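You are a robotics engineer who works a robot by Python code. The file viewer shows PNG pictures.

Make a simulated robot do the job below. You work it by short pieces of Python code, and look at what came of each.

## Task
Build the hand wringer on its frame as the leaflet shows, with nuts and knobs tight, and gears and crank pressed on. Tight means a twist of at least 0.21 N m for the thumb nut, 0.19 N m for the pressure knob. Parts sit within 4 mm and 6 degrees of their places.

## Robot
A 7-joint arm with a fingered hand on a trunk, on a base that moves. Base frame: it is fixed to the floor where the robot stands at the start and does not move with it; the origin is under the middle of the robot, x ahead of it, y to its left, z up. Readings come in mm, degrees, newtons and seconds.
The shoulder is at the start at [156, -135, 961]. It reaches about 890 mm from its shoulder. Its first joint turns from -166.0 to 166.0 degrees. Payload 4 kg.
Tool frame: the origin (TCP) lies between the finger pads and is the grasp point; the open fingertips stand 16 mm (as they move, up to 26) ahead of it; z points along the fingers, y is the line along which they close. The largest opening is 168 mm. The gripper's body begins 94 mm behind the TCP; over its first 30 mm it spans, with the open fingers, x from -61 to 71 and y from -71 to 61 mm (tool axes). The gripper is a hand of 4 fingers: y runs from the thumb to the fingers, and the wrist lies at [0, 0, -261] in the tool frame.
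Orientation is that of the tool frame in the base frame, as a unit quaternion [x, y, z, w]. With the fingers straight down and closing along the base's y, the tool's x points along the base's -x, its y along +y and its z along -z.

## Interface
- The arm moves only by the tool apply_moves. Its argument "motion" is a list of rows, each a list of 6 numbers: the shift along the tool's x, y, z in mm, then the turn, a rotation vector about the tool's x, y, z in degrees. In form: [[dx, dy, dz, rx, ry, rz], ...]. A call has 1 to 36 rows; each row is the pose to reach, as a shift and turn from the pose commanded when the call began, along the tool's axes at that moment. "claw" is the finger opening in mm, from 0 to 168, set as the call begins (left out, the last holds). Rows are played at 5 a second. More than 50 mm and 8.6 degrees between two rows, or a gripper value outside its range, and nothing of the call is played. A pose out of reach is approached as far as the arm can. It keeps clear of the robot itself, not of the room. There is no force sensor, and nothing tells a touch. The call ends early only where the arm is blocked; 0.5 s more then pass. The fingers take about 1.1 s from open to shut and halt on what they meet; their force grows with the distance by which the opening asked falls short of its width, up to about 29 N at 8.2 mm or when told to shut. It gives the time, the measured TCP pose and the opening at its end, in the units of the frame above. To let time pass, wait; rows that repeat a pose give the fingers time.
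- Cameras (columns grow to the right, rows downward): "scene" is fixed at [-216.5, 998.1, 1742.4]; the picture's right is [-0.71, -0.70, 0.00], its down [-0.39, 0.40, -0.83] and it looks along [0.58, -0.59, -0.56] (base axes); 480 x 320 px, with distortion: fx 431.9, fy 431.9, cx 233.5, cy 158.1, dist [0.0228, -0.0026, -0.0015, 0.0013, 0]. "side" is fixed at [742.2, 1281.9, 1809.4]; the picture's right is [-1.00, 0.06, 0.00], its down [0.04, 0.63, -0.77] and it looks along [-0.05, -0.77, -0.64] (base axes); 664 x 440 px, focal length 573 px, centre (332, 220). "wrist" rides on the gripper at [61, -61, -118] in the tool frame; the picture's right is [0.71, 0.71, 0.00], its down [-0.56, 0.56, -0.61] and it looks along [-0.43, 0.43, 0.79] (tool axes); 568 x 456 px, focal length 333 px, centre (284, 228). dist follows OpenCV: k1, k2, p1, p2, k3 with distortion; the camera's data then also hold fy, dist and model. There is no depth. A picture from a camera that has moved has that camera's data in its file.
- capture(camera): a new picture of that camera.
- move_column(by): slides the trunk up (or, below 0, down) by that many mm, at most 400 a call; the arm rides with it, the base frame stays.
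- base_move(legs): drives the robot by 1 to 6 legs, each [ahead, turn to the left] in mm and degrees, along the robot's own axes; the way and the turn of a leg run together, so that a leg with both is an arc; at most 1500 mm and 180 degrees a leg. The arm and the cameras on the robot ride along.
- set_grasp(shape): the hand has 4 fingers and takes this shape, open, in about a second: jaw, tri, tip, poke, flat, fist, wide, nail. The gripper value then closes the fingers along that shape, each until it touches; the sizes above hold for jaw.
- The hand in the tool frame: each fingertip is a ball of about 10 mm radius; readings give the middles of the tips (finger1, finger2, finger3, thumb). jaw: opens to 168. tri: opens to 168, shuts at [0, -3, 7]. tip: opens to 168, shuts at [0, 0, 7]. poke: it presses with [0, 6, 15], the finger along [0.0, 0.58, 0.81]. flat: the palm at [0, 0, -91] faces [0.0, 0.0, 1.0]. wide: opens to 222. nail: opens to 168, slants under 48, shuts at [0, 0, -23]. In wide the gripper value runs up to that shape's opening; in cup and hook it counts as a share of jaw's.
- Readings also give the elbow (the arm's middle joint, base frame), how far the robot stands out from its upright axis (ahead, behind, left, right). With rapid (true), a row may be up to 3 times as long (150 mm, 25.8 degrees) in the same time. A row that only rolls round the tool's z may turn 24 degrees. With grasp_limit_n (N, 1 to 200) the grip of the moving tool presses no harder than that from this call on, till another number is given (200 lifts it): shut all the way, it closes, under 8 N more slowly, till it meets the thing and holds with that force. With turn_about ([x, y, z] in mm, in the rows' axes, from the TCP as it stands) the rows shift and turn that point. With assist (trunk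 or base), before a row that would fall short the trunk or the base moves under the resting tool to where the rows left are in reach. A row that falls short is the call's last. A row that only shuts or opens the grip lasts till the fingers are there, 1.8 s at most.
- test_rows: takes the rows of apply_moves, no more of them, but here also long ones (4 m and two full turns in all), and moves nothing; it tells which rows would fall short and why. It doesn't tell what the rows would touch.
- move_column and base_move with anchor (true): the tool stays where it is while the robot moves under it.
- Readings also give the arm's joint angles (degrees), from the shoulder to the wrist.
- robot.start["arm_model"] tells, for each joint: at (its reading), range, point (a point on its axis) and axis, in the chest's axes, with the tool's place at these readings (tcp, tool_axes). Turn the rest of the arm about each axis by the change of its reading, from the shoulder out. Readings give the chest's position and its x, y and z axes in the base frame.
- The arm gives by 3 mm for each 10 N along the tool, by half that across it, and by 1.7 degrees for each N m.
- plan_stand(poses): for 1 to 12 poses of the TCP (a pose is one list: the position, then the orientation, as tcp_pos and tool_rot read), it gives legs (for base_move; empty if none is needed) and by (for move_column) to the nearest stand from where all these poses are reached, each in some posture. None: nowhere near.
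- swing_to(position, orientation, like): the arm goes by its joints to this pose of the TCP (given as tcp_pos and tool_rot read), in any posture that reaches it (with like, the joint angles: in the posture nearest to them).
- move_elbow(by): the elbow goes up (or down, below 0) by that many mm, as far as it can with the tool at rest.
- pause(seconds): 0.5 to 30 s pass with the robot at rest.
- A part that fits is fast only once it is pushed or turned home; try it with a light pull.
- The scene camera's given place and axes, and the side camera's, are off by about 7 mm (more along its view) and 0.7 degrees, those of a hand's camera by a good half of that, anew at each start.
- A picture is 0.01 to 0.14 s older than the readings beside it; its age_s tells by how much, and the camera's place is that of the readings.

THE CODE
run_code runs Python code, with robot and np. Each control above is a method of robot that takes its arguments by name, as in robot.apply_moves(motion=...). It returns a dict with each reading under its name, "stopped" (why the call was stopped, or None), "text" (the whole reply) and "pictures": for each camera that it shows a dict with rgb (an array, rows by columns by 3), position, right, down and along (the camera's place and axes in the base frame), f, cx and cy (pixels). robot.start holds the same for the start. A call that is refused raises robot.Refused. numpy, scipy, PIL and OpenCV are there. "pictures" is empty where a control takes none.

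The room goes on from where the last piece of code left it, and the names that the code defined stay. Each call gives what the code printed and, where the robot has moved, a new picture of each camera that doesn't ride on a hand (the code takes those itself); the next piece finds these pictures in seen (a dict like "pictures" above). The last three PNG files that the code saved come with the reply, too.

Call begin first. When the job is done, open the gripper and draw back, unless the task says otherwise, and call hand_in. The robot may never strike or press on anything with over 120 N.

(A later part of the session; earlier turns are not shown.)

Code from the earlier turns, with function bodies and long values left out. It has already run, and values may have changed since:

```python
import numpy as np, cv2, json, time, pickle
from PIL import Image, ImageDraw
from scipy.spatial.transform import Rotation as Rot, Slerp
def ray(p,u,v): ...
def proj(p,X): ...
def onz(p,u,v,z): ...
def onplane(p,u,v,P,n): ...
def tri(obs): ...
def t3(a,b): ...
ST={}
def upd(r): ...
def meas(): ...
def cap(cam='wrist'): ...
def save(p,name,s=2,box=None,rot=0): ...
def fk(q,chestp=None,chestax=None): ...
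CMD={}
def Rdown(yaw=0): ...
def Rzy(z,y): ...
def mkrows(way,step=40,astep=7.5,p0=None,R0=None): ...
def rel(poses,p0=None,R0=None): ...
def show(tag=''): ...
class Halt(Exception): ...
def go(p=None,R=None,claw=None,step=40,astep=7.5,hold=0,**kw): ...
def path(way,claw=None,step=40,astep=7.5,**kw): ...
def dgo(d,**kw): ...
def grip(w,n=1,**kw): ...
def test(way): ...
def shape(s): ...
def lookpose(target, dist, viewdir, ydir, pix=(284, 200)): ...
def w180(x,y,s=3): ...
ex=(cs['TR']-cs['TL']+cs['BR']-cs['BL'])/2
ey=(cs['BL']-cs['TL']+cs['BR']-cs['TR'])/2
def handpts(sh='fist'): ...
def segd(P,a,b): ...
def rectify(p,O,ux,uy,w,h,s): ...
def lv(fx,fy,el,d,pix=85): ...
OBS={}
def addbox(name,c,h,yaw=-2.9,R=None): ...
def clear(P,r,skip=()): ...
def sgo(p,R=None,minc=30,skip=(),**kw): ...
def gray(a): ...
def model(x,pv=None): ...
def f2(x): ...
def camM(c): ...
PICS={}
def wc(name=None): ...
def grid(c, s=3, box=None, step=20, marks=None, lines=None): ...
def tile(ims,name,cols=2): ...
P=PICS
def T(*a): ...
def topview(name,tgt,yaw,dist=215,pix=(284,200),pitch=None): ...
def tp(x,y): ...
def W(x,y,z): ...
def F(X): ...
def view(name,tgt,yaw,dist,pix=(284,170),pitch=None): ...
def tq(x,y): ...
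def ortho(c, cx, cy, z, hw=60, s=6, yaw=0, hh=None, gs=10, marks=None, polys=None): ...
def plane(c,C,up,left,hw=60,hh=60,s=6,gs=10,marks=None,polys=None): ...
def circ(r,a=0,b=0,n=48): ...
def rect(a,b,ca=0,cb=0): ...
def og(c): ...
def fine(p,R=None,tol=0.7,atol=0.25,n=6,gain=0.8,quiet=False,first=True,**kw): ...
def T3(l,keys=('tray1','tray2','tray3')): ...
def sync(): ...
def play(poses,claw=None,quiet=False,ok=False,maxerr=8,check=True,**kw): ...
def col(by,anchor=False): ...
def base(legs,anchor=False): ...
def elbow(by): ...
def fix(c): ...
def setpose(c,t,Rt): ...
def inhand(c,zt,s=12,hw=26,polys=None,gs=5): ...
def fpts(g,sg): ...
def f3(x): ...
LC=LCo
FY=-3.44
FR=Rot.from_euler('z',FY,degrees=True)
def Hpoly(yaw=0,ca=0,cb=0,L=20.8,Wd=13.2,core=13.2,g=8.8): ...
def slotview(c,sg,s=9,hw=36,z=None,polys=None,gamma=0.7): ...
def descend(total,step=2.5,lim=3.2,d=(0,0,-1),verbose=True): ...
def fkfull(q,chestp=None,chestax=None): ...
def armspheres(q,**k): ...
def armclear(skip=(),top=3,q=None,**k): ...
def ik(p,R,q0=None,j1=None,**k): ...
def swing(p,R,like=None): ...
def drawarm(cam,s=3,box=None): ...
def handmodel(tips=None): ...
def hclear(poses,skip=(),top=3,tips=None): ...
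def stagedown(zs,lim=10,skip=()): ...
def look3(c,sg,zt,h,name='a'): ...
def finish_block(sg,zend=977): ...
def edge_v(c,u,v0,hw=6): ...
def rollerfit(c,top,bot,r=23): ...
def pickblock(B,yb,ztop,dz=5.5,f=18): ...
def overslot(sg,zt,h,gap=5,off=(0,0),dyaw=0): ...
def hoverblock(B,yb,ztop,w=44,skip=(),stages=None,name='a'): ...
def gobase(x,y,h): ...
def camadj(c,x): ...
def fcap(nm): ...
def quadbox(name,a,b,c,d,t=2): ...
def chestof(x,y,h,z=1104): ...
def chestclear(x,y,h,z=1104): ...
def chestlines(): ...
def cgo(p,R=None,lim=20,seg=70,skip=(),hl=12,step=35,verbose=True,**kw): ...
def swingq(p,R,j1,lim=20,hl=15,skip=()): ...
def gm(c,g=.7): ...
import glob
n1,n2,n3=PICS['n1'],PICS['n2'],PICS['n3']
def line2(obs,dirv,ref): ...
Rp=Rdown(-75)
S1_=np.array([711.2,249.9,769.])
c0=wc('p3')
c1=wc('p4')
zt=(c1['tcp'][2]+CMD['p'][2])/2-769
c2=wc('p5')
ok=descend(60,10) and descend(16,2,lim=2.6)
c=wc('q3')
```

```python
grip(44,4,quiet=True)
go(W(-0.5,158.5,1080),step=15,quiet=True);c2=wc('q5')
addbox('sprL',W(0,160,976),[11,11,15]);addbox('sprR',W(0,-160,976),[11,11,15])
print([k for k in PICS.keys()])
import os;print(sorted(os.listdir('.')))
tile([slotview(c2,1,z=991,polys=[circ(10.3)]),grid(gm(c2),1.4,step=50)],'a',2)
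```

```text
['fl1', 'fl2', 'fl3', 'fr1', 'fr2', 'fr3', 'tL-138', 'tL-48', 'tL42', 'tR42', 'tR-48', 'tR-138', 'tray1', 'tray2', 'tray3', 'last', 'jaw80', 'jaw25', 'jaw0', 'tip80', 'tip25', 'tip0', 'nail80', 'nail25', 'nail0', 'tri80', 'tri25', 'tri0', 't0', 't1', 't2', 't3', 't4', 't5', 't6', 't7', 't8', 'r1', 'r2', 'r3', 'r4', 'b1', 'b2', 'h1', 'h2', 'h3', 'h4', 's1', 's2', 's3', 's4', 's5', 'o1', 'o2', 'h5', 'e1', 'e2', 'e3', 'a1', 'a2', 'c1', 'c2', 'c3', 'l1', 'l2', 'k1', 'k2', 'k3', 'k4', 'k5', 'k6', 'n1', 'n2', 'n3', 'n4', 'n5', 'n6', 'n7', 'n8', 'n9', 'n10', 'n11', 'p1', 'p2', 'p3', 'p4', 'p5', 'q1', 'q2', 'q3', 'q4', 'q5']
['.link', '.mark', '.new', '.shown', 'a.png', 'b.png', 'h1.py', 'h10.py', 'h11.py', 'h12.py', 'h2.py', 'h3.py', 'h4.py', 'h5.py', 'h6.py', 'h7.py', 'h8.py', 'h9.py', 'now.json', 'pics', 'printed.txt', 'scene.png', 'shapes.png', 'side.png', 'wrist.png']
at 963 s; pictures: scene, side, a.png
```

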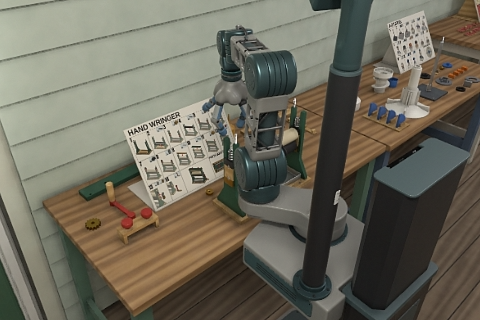

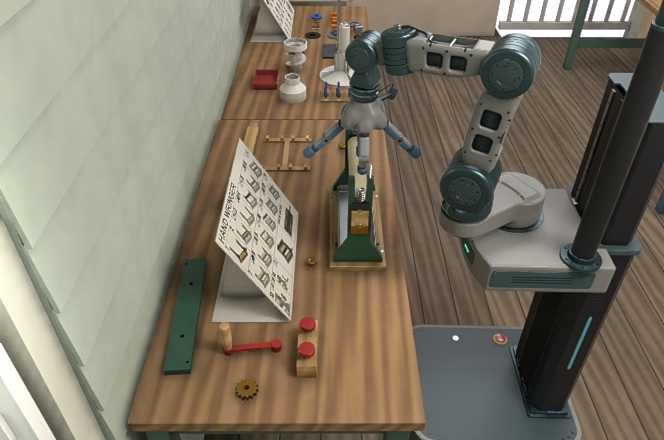

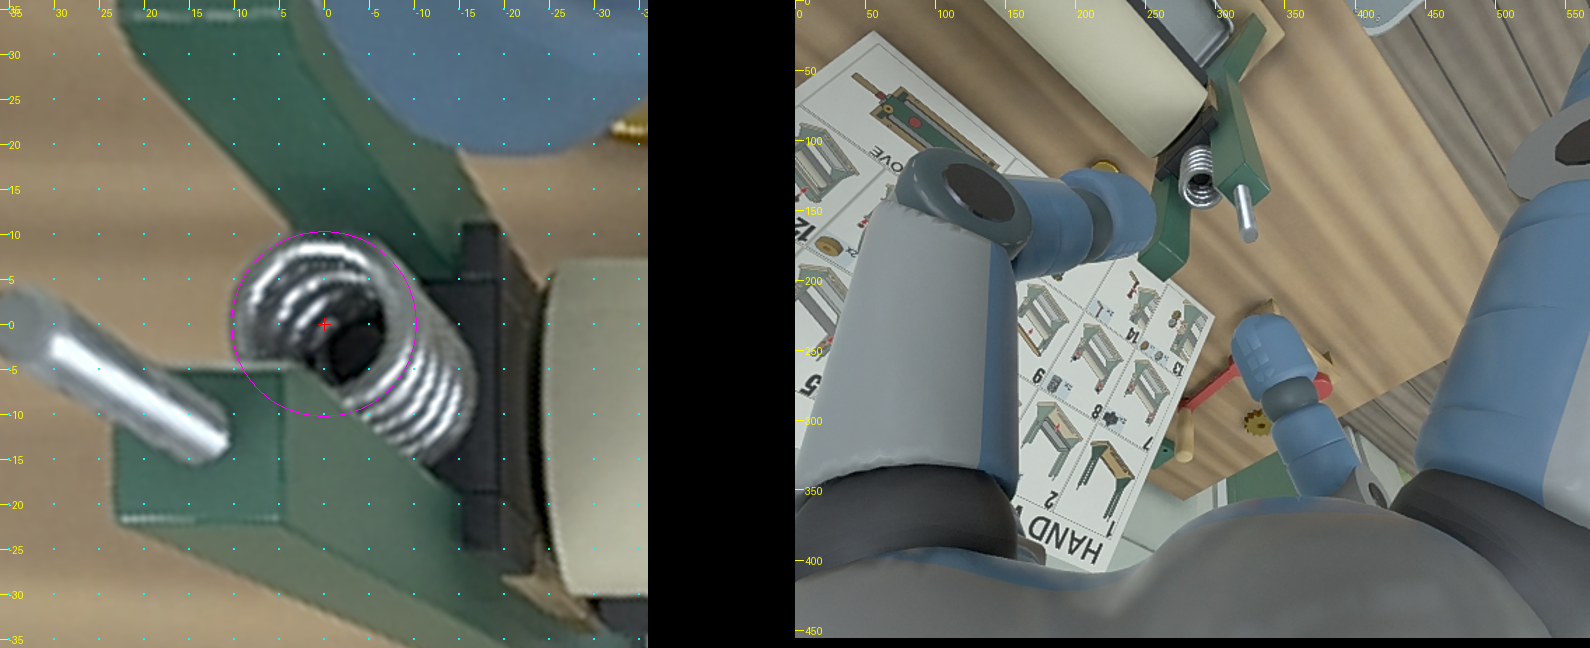

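```python
print(type(P), list(P.keys()) if isinstance(P,dict) else None)
print(os.listdir('pics')[:50])
print(LC,ex,ey)
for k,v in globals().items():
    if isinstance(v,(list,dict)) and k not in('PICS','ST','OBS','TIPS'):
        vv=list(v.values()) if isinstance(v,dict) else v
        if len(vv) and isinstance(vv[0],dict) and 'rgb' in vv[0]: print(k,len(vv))
```

```text
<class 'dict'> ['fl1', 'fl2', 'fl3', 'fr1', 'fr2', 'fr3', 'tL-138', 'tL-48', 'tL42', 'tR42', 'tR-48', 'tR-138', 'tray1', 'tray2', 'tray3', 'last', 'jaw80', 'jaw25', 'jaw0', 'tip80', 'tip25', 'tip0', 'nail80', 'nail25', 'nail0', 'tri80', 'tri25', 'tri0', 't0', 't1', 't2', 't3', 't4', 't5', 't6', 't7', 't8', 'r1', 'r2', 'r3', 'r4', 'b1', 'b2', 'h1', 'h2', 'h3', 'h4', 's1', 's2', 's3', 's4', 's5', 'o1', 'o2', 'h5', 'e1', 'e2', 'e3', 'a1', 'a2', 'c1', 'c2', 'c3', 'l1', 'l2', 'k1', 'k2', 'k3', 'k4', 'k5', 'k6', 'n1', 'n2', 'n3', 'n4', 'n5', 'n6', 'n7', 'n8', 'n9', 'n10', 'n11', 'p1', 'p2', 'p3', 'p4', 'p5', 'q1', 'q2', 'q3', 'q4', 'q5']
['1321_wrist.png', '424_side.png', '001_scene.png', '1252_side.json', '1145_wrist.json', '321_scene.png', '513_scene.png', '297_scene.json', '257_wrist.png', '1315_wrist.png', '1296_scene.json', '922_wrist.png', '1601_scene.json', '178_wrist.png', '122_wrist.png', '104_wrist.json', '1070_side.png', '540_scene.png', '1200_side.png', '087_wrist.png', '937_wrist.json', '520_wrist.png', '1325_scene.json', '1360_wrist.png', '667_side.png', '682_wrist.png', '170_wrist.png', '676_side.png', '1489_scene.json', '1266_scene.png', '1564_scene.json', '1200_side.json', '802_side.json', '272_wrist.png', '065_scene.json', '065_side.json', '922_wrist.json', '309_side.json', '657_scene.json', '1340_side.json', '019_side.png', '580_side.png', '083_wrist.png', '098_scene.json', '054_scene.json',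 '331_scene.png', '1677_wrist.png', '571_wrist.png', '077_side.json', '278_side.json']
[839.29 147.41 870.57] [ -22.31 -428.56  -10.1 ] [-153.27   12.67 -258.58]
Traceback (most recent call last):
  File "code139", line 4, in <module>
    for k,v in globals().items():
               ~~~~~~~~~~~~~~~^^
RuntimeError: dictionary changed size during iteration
at 963 s; pictures: none, as the robot has not moved
```

```python
fs=sorted(glob.glob('pics/*_wrist.json'),key=lambda s:int(os.path.basename(s).split('_')[0]))
print(len(fs),open(fs[5]).read()[:400])
cams=[]
for f in fs:
    j=json.load(open(f));j['file']=f;cams.append(j)
def best(fx,fy,n=2):
    T=LC+ex*fx+ey*fy;out=[]
    nrm=np.cross(ex,ey);nrm/=np.linalg.norm(nrm)
    for j in cams:
        try:
            d=T-np.array(j['position']);z=d@np.array(j['along'])
            if z<30: continue
            u,v=proj(j,T)
            if 60<u<508 and 30<v<135: out.append((np.linalg.norm(d)/abs(d@nrm/np.linalg.norm(d))**.5,j['file'],round(u),round(v)))
        except Exception as e: pass
    return sorted(out)[:n]
for p_ in [(-0.08,0.05),(0.08,0.05),(-0.4,0.33),(-0.25,0.33),(0,0.33),(0.3,0.33)]: print(p_,best(*p_))
```

```text
209 {"position": [315.4, -143.5, 1219.0], "right": [-0.7063, 0.7079, -0.0011], "down": [0.5583, 0.558, 0.614], "along": [0.4352, 0.4331, -0.7893], "f": 333.3, "cx": 284.0, "cy": 228.0, "age_s": 0.026}
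(-0.08, 0.05) [(np.float64(241.26734027837207), 'pics/053_wrist.json', 162, 75), (np.float64(378.5812059279201), 'pics/079_wrist.json', 319, 129)]
(0.08, 0.05) [(np.float64(231.1950492407439), 'pics/051_wrist.json', 410, 72), (np.float64(377.92048444536056), 'pics/079_wrist.json', 251, 125)]
(-0.4, 0.33) [(np.float64(230.71974022194513), 'pics/056_wrist.json', 367, 65), (np.float64(515.2213928253042), 'pics/079_wrist.json', 448, 63)]
(-0.25, 0.33) [(np.float64(227.2113647713066), 'pics/056_wrist.json', 256, 67), (np.float64(477.68316101989313), 'pics/079_wrist.json', 389, 60)]
(0, 0.33) [(np.float64(263.07151752180687), 'pics/060_wrist.json', 487, 67), (np.float64(285.68826383212473), 'pics/056_wrist.json', 78, 71)]
(0.3, 0.33) [(np.float64(225.5149673384237), 'pics/060_wrist.json', 261, 73), (np.float64(419.7012429274437), 'pics/110_wrist.json', 495, 41)]
at 963 s; pictures: none, as the robot has not moved
```

```python
def oldpic(n):
    j=json.load(open(f'pics/{n}_wrist.json'));j['rgb']=np.array(Image.open(f'pics/{n}_wrist.png').convert('RGB'));return j
ims=[]
for n in ('051','053','056','060'):
    a=oldpic(n)['rgb'][:190];ims.append(Image.fromarray(a).rotate(180).resize((568*3,190*3),Image.LANCZOS))
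tile(ims[:2],'a',1);tile(ims[2:],'b',1)
```

```text
at 963 s; pictures: a.png, b.png
```

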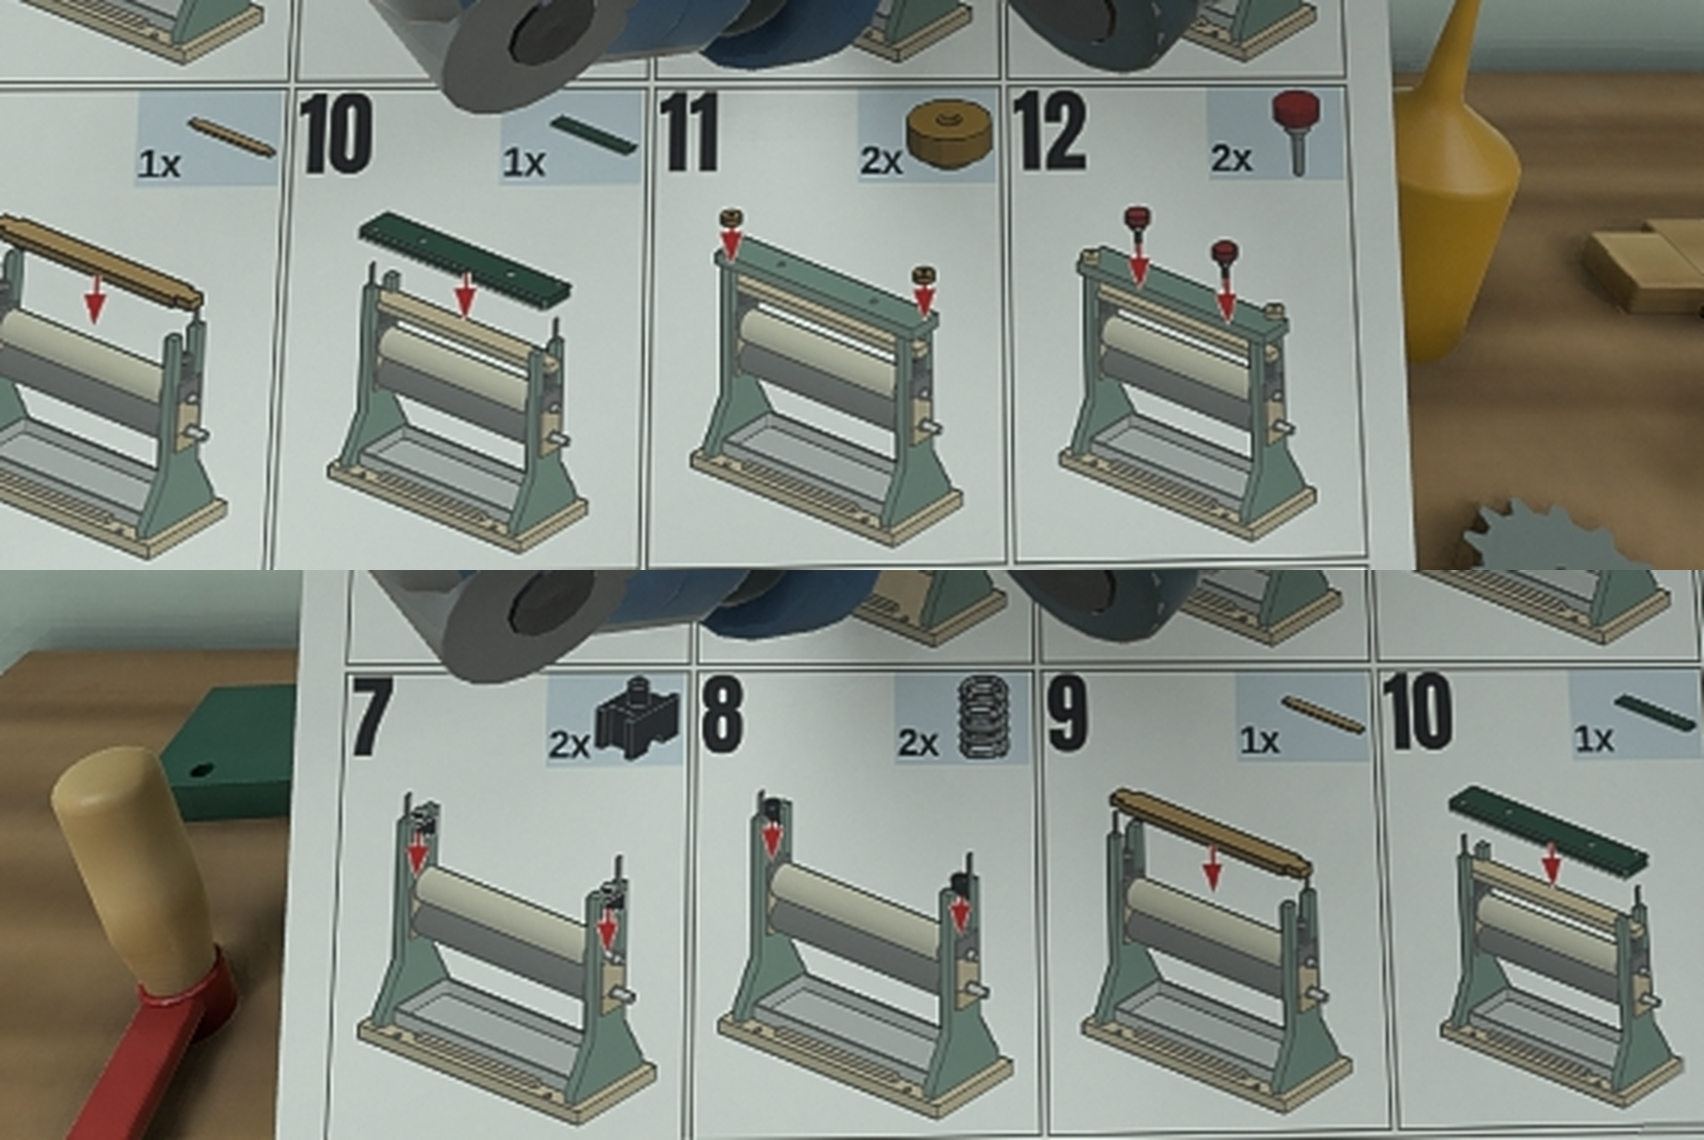

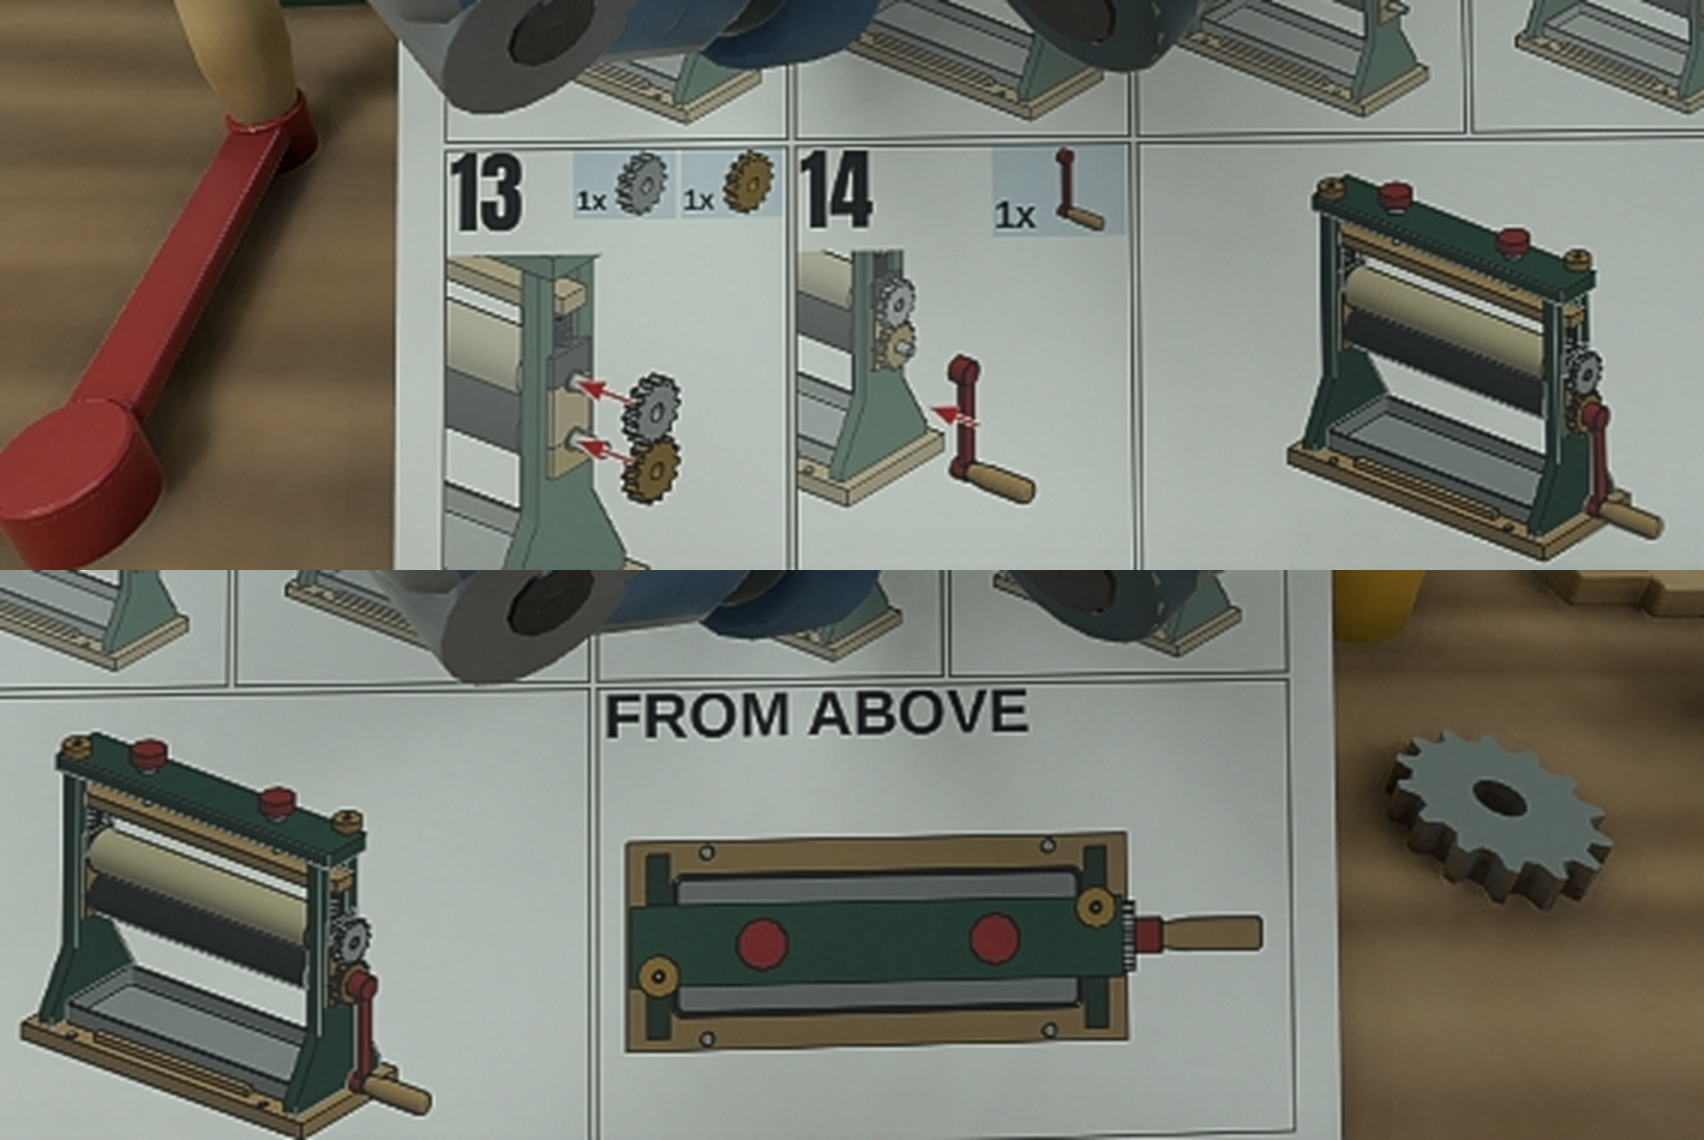

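```python
go(W(-0.5,158.5,1135),step=25,quiet=True)
shape('jaw');grip(110,3,quiet=True);print(hclear([(CMD['p'],CMD['R'])]))
gobase(140,-225,0)
print(ST['stopped'],armclear(),hclear([(CMD['p'],CMD['R'])]),ST['stands out'])
```

```text
[('studL', 64), ('postL', 94), ('sprL', 136)]
[[0, np.float64(91.37994055799618)], [np.float64(-445.7904552589703), 0], [0, np.float64(-86.17994055799619)]]
base t 977.3 tcp [ 558.9 -234.5 1132.8] err [ 0.65  0.5  -0.2 ] [-0.04  0.04 -0.06] w 110.2 q [-32.4, 54.4, -16.3, 107.7, 4.0, 88.6, -117.6] chz 1103.5 
[134.2, -220.9, -1.0]
None [('postR', 147), ('roll2', 155), ('blkR', 156)] [('studR', 64), ('postR', 88), ('sprR', 126)] [522.0, 259.0, 267.0, 267.0]
at 977 s; pictures: scene, side
```

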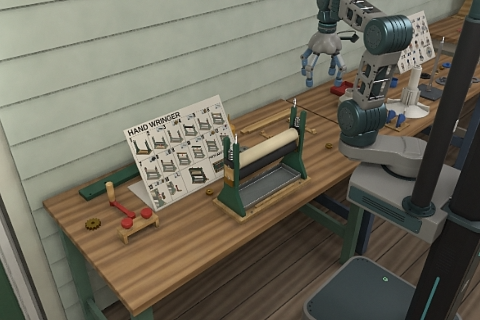

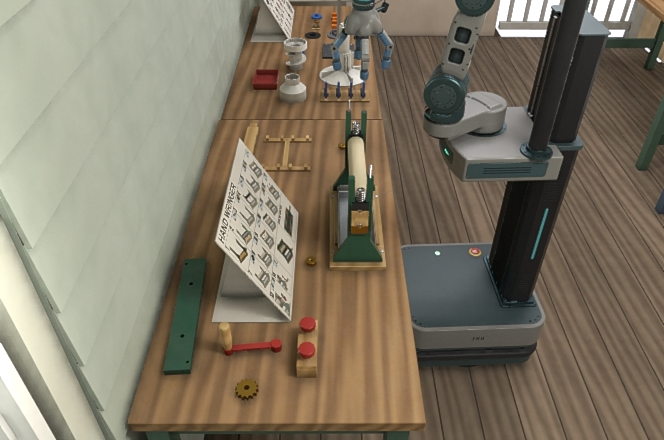

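```python
k=chestof(264,-223,-1);print(chestclear(264,-223,-1),chestclear(264,-223,-1,1070))
for j in (20,30,40):
    q,e=ik(np.array([917,-408,758.]),Rdown(-48),q0=[30,-20,50,80,0,50,-60],j1=j,**k);print(q.round(),e,armclear(q=q,**k))
swingq([640,-400,1080],Rdown(-48),35)
base([[130,0]])
grip(150,3,quiet=True)
swingq([880,-408,900],Rdown(-48),33)
c=wc('r1')
tile([grid(gm(c),1.7,step=50),ortho(gm(c),917,-408,752,200,2,-4.4,60,gs=20,polys=[rect(18.5,150),rect(12,175)])],'a',2)
```

```text
[('footR', 87)] [('table', 60)]
[ 20.  -5.  58.  81.   0.  41. -58.] 1.8139143600087327e-05 [('j1', 66), ('postR', 66), ('j2', 69)]
[ 30. -19.  59.  79.   0.  42. -54.] 1.1556444472961833e-05 [('postR', 92), ('j1', 92), ('wall', 97)]
[ 40. -32.  61.  74.   0.  44. -51.] 2.3805349978399414e-05 [('wall', 97), ('postR', 118), ('j1', 120)]
plan [ 35. -21.   0. 102.  -0.  78. -57.] ('postR', 125) ('studR', 59)
swing t 979.8 tcp [ 639.3 -399.1 1079.5] err [-0.7  0.9 -0.5] [0.05 0.1  0.24] w 110.2 q [33.8, -19.6, 0.1, 101.9, 0.6, 78.0, -57.9] chz 1103.2 
[('table', 168), ('postR', 188), ('j1', 204)]
base t 981.1 tcp [ 769.7 -400.  1079.9] err [-0.3 -0.5 -0.1] [-0.06 -0.11 -0.  ] w 110.2 q [33.7, -19.5, 0.2, 101.9, 0.5, 78.0, -57.9] chz 1102.8 
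[259.1, -221.6, -0.5]
plan [ 33. -21.  35.  91.   0.  54. -55.] ('postR', 98) ('wall', 107)
swing t 984.0 tcp [ 879.6 -408.1  900. ] err [-0.4 -0.1  0. ] [ 0.1  -0.05  0.  ] w 150.4 q [31.1, -18.3, 34.2, 91.6, -0.3, 54.2, -55.3] chz 1103.5 
[('postR', 93), ('j1', 95), ('j2', 99)]
at 984 s; pictures: scene, side, a.png
```

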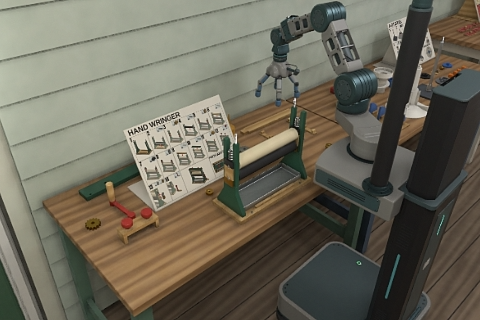

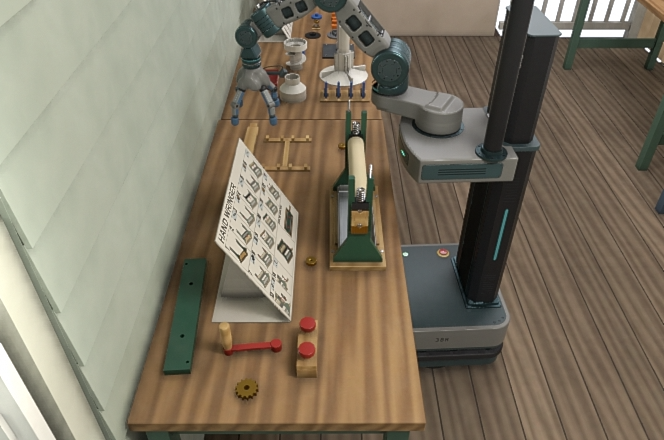

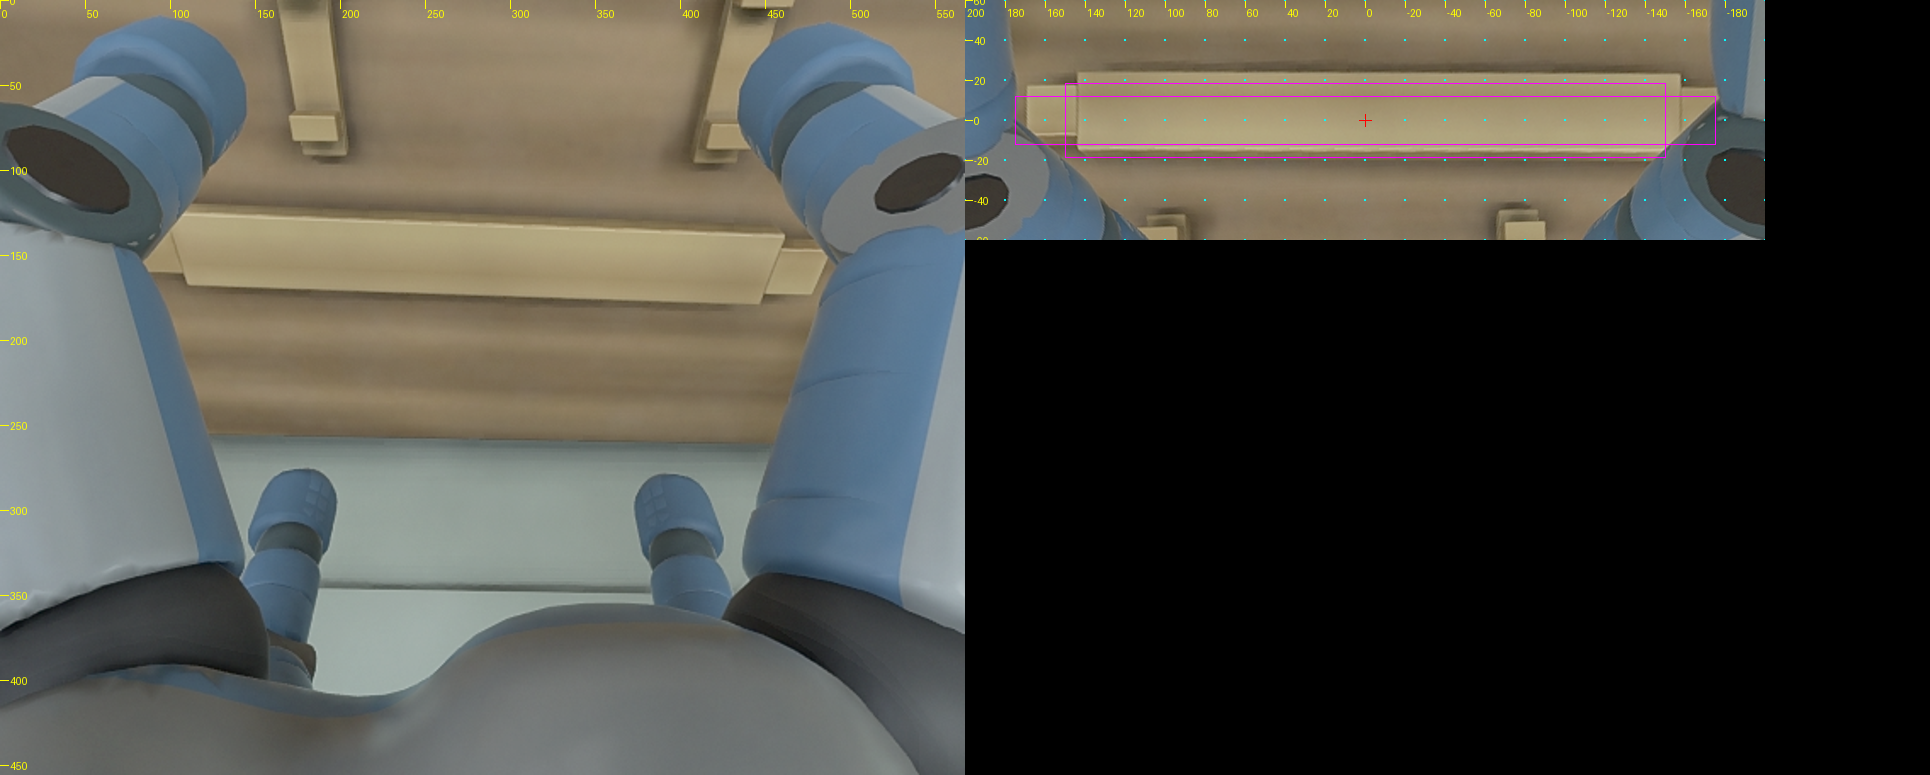

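```python
k=1.7;r1=PICS['r1']
print(tri([(n1,479/k,272/k),(n2,523/k,137/k),(n3,538/k,391/k),(r1,188/k,284/k)]))
print(tri([(n1,419/k,256/k),(n2,478/k,122/k),(n3,471/k,374/k)]))
swingq([900,-280,860],Rdown(-48),25)
r2=wc('r2')
swingq([880,-540,860],Rdown(-48),38)
r3=wc('r3')
BC=np.array([921.3,-415,752.]);Rb=Rot.from_euler('z',-4.5,degrees=True)
def barends(cl,cr,BC,yb,z,s=8,name='a',pl=True):
    Rb=Rot.from_euler('z',yb,degrees=True);ims=[]
    for c,sg in cl+cr:
        X=BC+Rb.apply([0,160*sg,0])
        ims.append(ortho(gm(c,0.9),X[0],X[1],z,30,s,yb,30,gs=5,polys=[rect(19,20,0,-sg*29.2),rect(12.3,12.5,0,sg*3.3)]))
    tile(ims,name,4)
barends([(r1,1),(r2,1)],[(r1,-1),(r3,-1)],BC,-4.5,752)
```

```text
(array([ 926.88, -566.7 ,  752.51]), [1.11, 0.27, 0.97, 0.25])
(array([ 917.44, -591.08,  754.23]), [0.8, 0.5, 0.48])
plan [ 25. -27.  39.  93.  -0.  48. -40.] ('j1', 78) ('oil', 43)
swing t 985.0 tcp [ 900.2 -280.1  860.6] err [ 0.2 -0.1  0.6] [ 0.1  -0.05 -0.15] w 150.4 q [23.5, -25.5, 38.5, 93.5, 0.0, 48.0, -40.6] chz 1103.5 
[('j1', 75), ('postR', 77), ('j2', 78)]
plan [ 38. -12.  49.  74.   0.  57. -69.] ('j1', 75) ('oil', 44)
swing t 986.9 tcp [ 879.5 -539.3  859.5] err [-0.5  0.7 -0.5] [0.15 0.06 0.  ] w 150.4 q [37.9, -12.1, 48.9, 74.4, -0.3, 56.7, -68.3] chz 1103.5 
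[('postR', 110), ('j1', 113), ('j2', 119)]
at 987 s; pictures: scene, side, a.png
```

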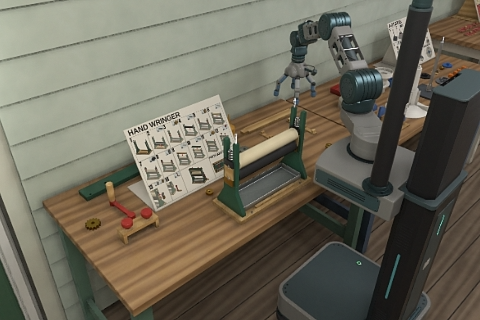

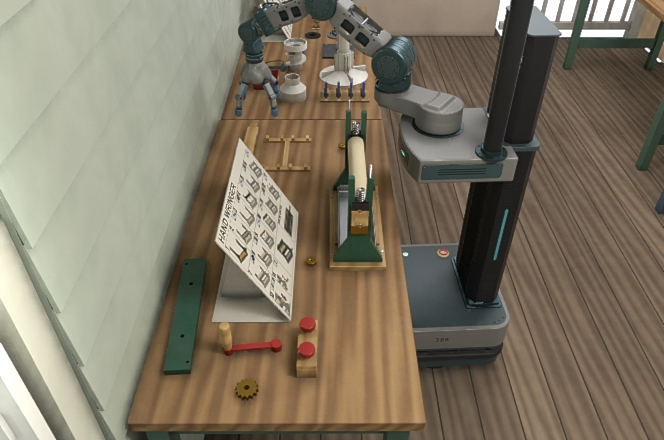

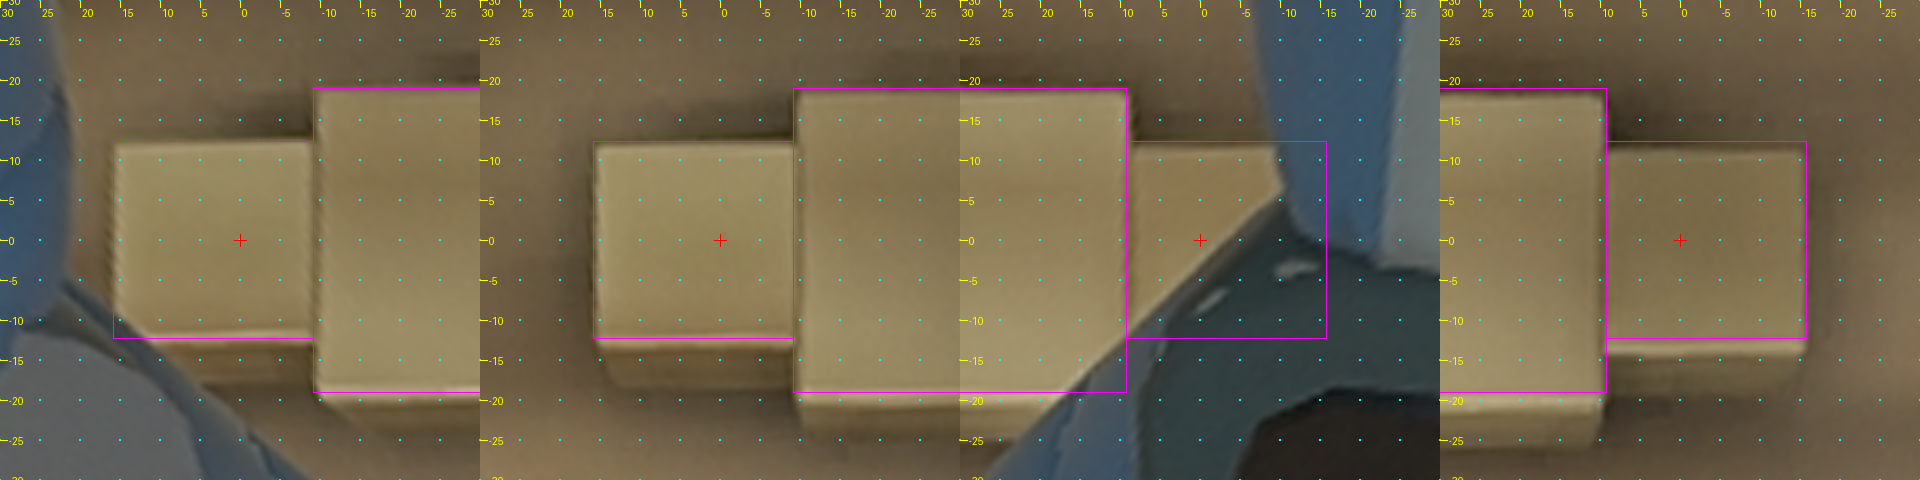

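```python
BC=np.array([921.3,-415.1,751.]);yb=-4.6;Rg=Rdown(yb-45)
grip(80,3,quiet=True)
swingq([*BC[:2],830],Rg,33)
go([*BC[:2],780],Rg,step=12,quiet=True);go([*BC[:2],761],Rg,step=6,quiet=True)
descend(6,1.5,lim=2.0);print(ST['fingertips'],CMD['p'])
c=wc('r4')
tile([grid(gm(c),1.7,step=50),ortho(gm(c),*BC,50,7,yb,50,polys=[rect(19.6,60)])],'a',2)
```

```text
plan [ 33. -21.  51.  77.   0.  52. -53.] ('wall', 92) ('rack', 51)
swing t 990.2 tcp [ 920.7 -415.   830.2] err [-0.8  0.   0.2] [ 0.    0.   -0.05] w 79.7 q [31.7, -19.8, 51.0, 77.5, 0.2, 51.6, -53.2] chz 1102.7 
[('wall', 91), ('postR', 94), ('j1', 96)]
[ 358.19 -405.02  758.9 ] [-0.7  -0.04 -0.6 ] [0.05 0.1  0.06] 79.7
[ 358.06 -404.62  757.9 ] [-0.82  0.35 -0.1 ] [0.05 0.1  0.06] 79.7
[ 358.89 -403.37  756.9 ] [0.  1.6 0.4] [0.05 0.1  0.06] 79.7
[ 359.   -403.57  756.6 ] [0.12 1.41 1.6 ] [0.   0.   0.06] 80.4
[[50.1, 0.0, 7.4], [-0.3, 49.1, 7.2], [-48.6, -0.3, 6.9], [-0.1, -48.5, 6.2]] [ 921.3 -415.1  755. ]
at 995 s; pictures: scene, side, a.png
```

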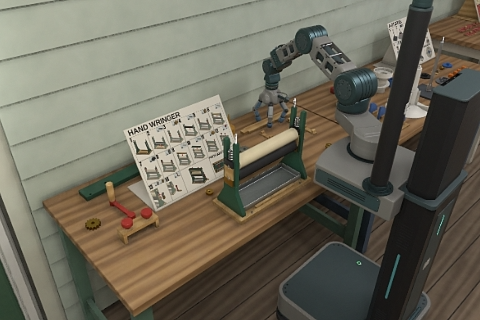

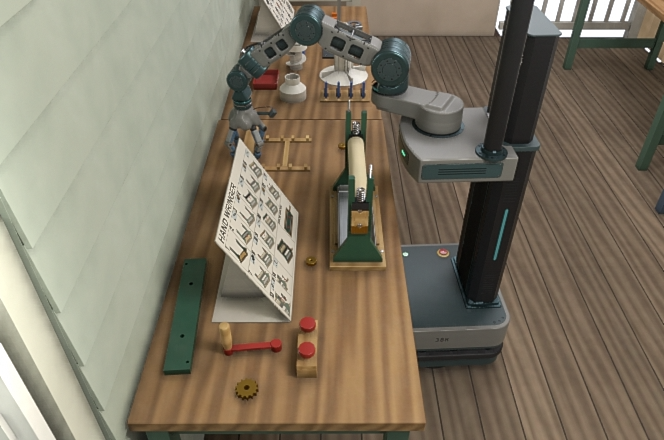

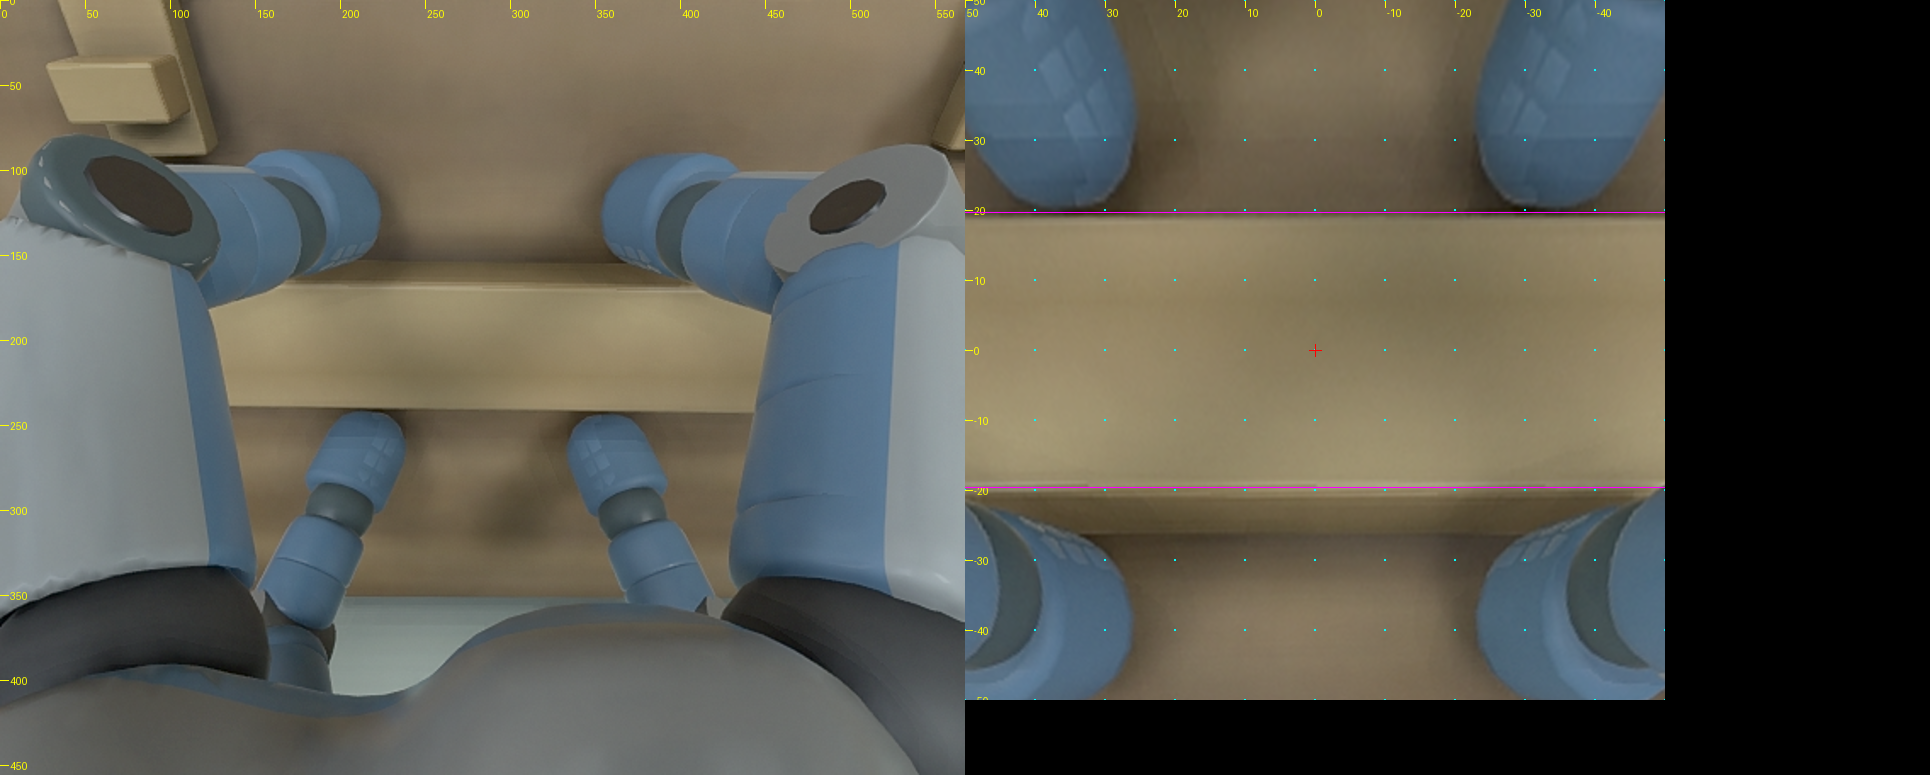

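```python
dgo([0,0,1.3],quiet=True)
grip(0,3,grasp_limit_n=20,quiet=True);print(ST['grip_width'],ST['fingertips'])
c=wc('r5');zt=(c['tcp'][2]+CMD['p'][2])/2-751;print(zt)
dgo([0,0,24],step=4,hold=1);print(ST['fingertips'])
c2=wc('r6')
def inh45(c,z,hw=60,hh=35,s=6,polys=None,gs=10,cb=0):
    R=c['Rt'];up=R.apply([-1,1,0])/2**.5;left=R.apply([1,1,0])/2**.5
    return plane(c,c['tcp']+R.apply([0,0,z])+left*cb,up,left,hw,hh,s,gs,None,polys)
tile([inh45(gm(c),zt,polys=[rect(19.6,160)]),inh45(gm(c2),zt,polys=[rect(19.6,160)]),grid(gm(c),1.2,step=50),grid(gm(c2),1.2,step=50)],'a',2)
```

```text
59.6 [[38.5, -0.4, 6.3], [0.0, 35.5, 6.1], [-36.3, -0.3, 6.3], [-0.2, -38.4, 6.5]]
5.415127512004119
 t 999.1 tcp [ 921.3 -414.7  779.3] err [ 0.   0.4 -1. ] [0.05 0.1  0.06] w 59.6 q [30.9, -18.7, 57.7, 76.1, 0.0, 46.2, -53.5] chz 1102.7 
[[38.5, -0.4, 6.3], [0.0, 35.5, 6.1], [-36.3, -0.3, 6.3], [-0.2, -38.4, 6.5]]
at 999 s; pictures: scene, side, a.png
```

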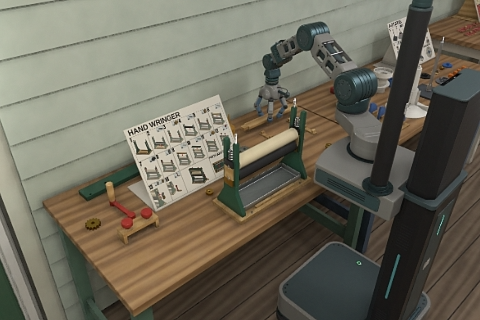

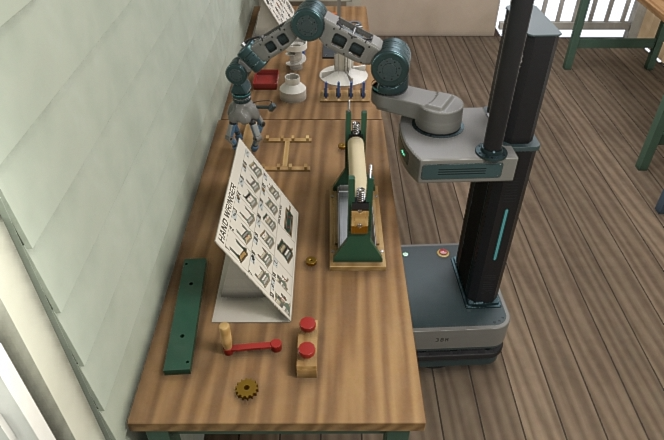

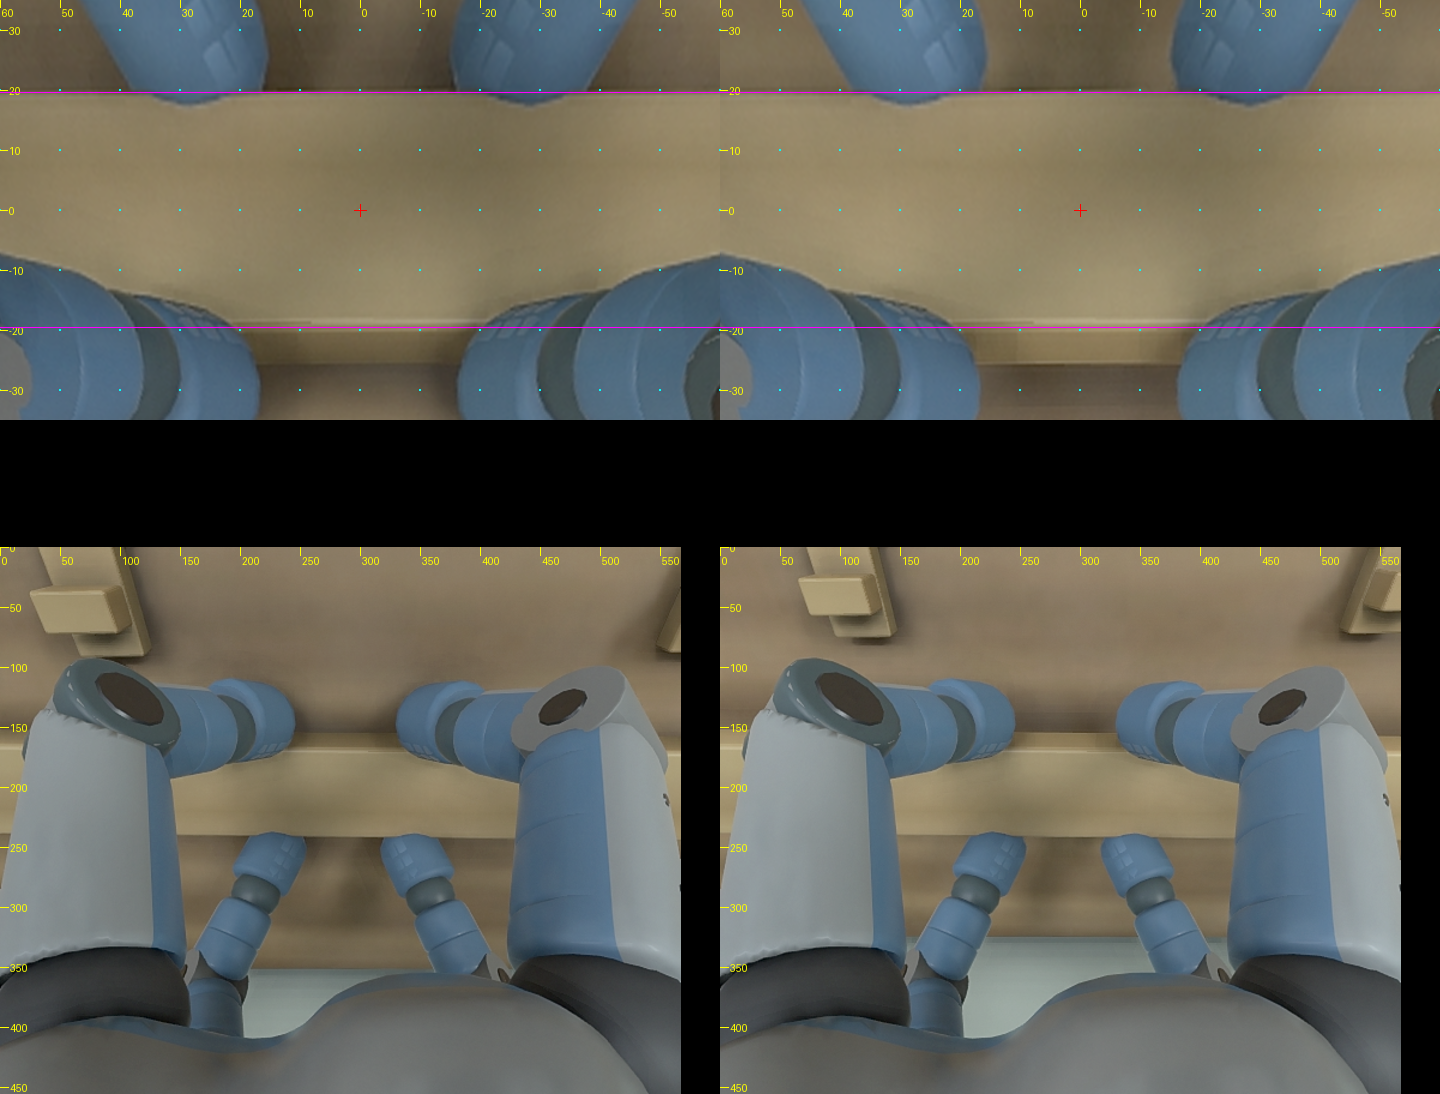

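```python
print(PICS['r4']['tcp'],PICS['r5']['tcp'],PICS['r6']['tcp'])
del OBS['bar']
go([915,-415,880],Rg,step=20,quiet=True)
cgo([800,-420,1100],Rg,verbose=False,step=25)
base([[-110,0]]);print(ST['fingertips'])
Rf=Rdown(FY-45)
for j in (-10,-20,-30,-40):
    for z in (1100,1010):
        q,e=ik(W(0,0,z),Rf,j1=j);print(q.round(),round(e,1),armclear(q=q))
```

```text
[ 920.75 -413.9   757.02] [ 921.1  -414.03  756.53] [ 921.28 -414.79  779.66]
base t 1007.0 tcp [ 689.  -420.8 1101.8] err [ 0.38 -0.3   0.8 ] [-0.04 -0.08 -0.02] w 59.7 q [37.9, -23.3, 8.2, 88.0, -0.2, 83.8, -55.7] chz 1102.0 
[149.1, -220.3, -1.1]
[[38.5, -0.4, 6.3], [0.0, 35.5, 6.1], [-36.3, -0.3, 6.3], [-0.2, -38.4, 6.5]]
[-10. -35.  -6. 105.   0.  82.   2.] 0.0 [('postR', 107), ('blkR', 116), ('roll2', 122)]
[-10. -35.  -3. 119.   0.  64.   2.] 0.0 [('postR', 107), ('blkR', 116), ('roll2', 122)]
[-20. -20.  -9. 108.   0.  82.  -3.] 0.0 [('postR', 107), ('blkR', 120), ('roll2', 122)]
[-20. -20.  -6. 122.   0.  63.  -3.] 0.0 [('postR', 107), ('blkR', 120), ('roll2', 122)]
[-30.  -4. -11. 109.   0.  82.  -9.] 0.0 [('postR', 118), ('roll2', 131), ('blkR', 133)]
[-30.  -4.  -7. 124.   0.  63.  -9.] 0.0 [('postR', 118), ('roll2', 131), ('blkR', 133)]
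[-40.  12. -10. 108.   0.  82. -15.] 0.0 [('postR', 135), ('roll2', 148), ('blkR', 150)]
[-40.  12.  -7. 123.   0.  63. -15.] 0.0 [('postR', 135), ('roll2', 148), ('blkR', 150)]
at 1007 s; pictures: scene, side
```

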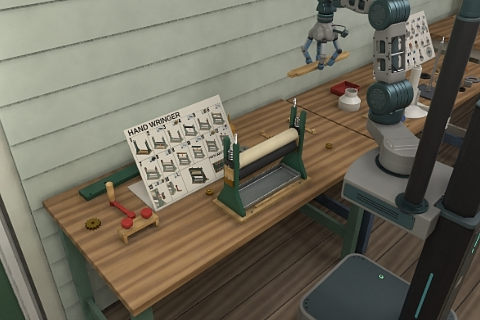

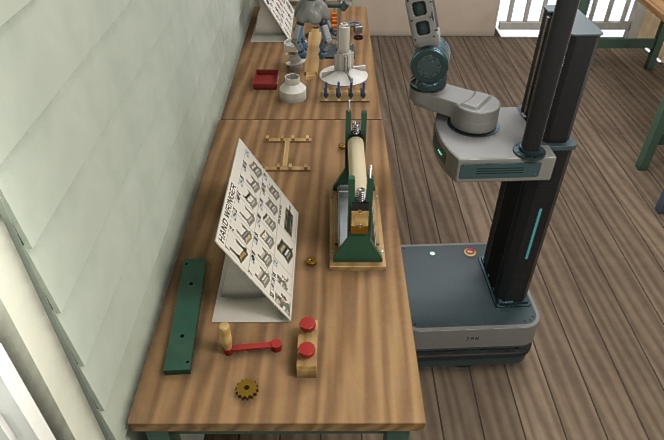

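```python
cgo(W(0,0.7,1102),Rf,verbose=False,step=25)
print(ST['joint angles'],armclear())
go(W(0,0.7,1085),Rf,step=8,hold=1)
c=wc('r7');s=fcap('side');sc=fcap('scene')
tile([inh45(gm(c),zt,polys=[rect(19.6,160)]),grid(gm(c),1.2,step=50),grid(s,6,(320,70,410,200),step=0),grid(sc,6,(200,70,320,170),step=0)],'a',2)
```

```text
[-7.9, -38.1, -5.4, 103.9, 0.3, 81.7, 3.1] [('postR', 107), ('blkR', 116), ('roll2', 123)]
 t 1016.5 tcp [ 589.3   11.  1084.3] err [ 1.9  -0.38 -0.7 ] [-0.1   0.05  0.03] w 60.2 q [-7.5, -38.4, -5.1, 106.6, -0.1, 78.6, 3.4] chz 1102.0
at 1017 s; pictures: scene, side, a.png
```

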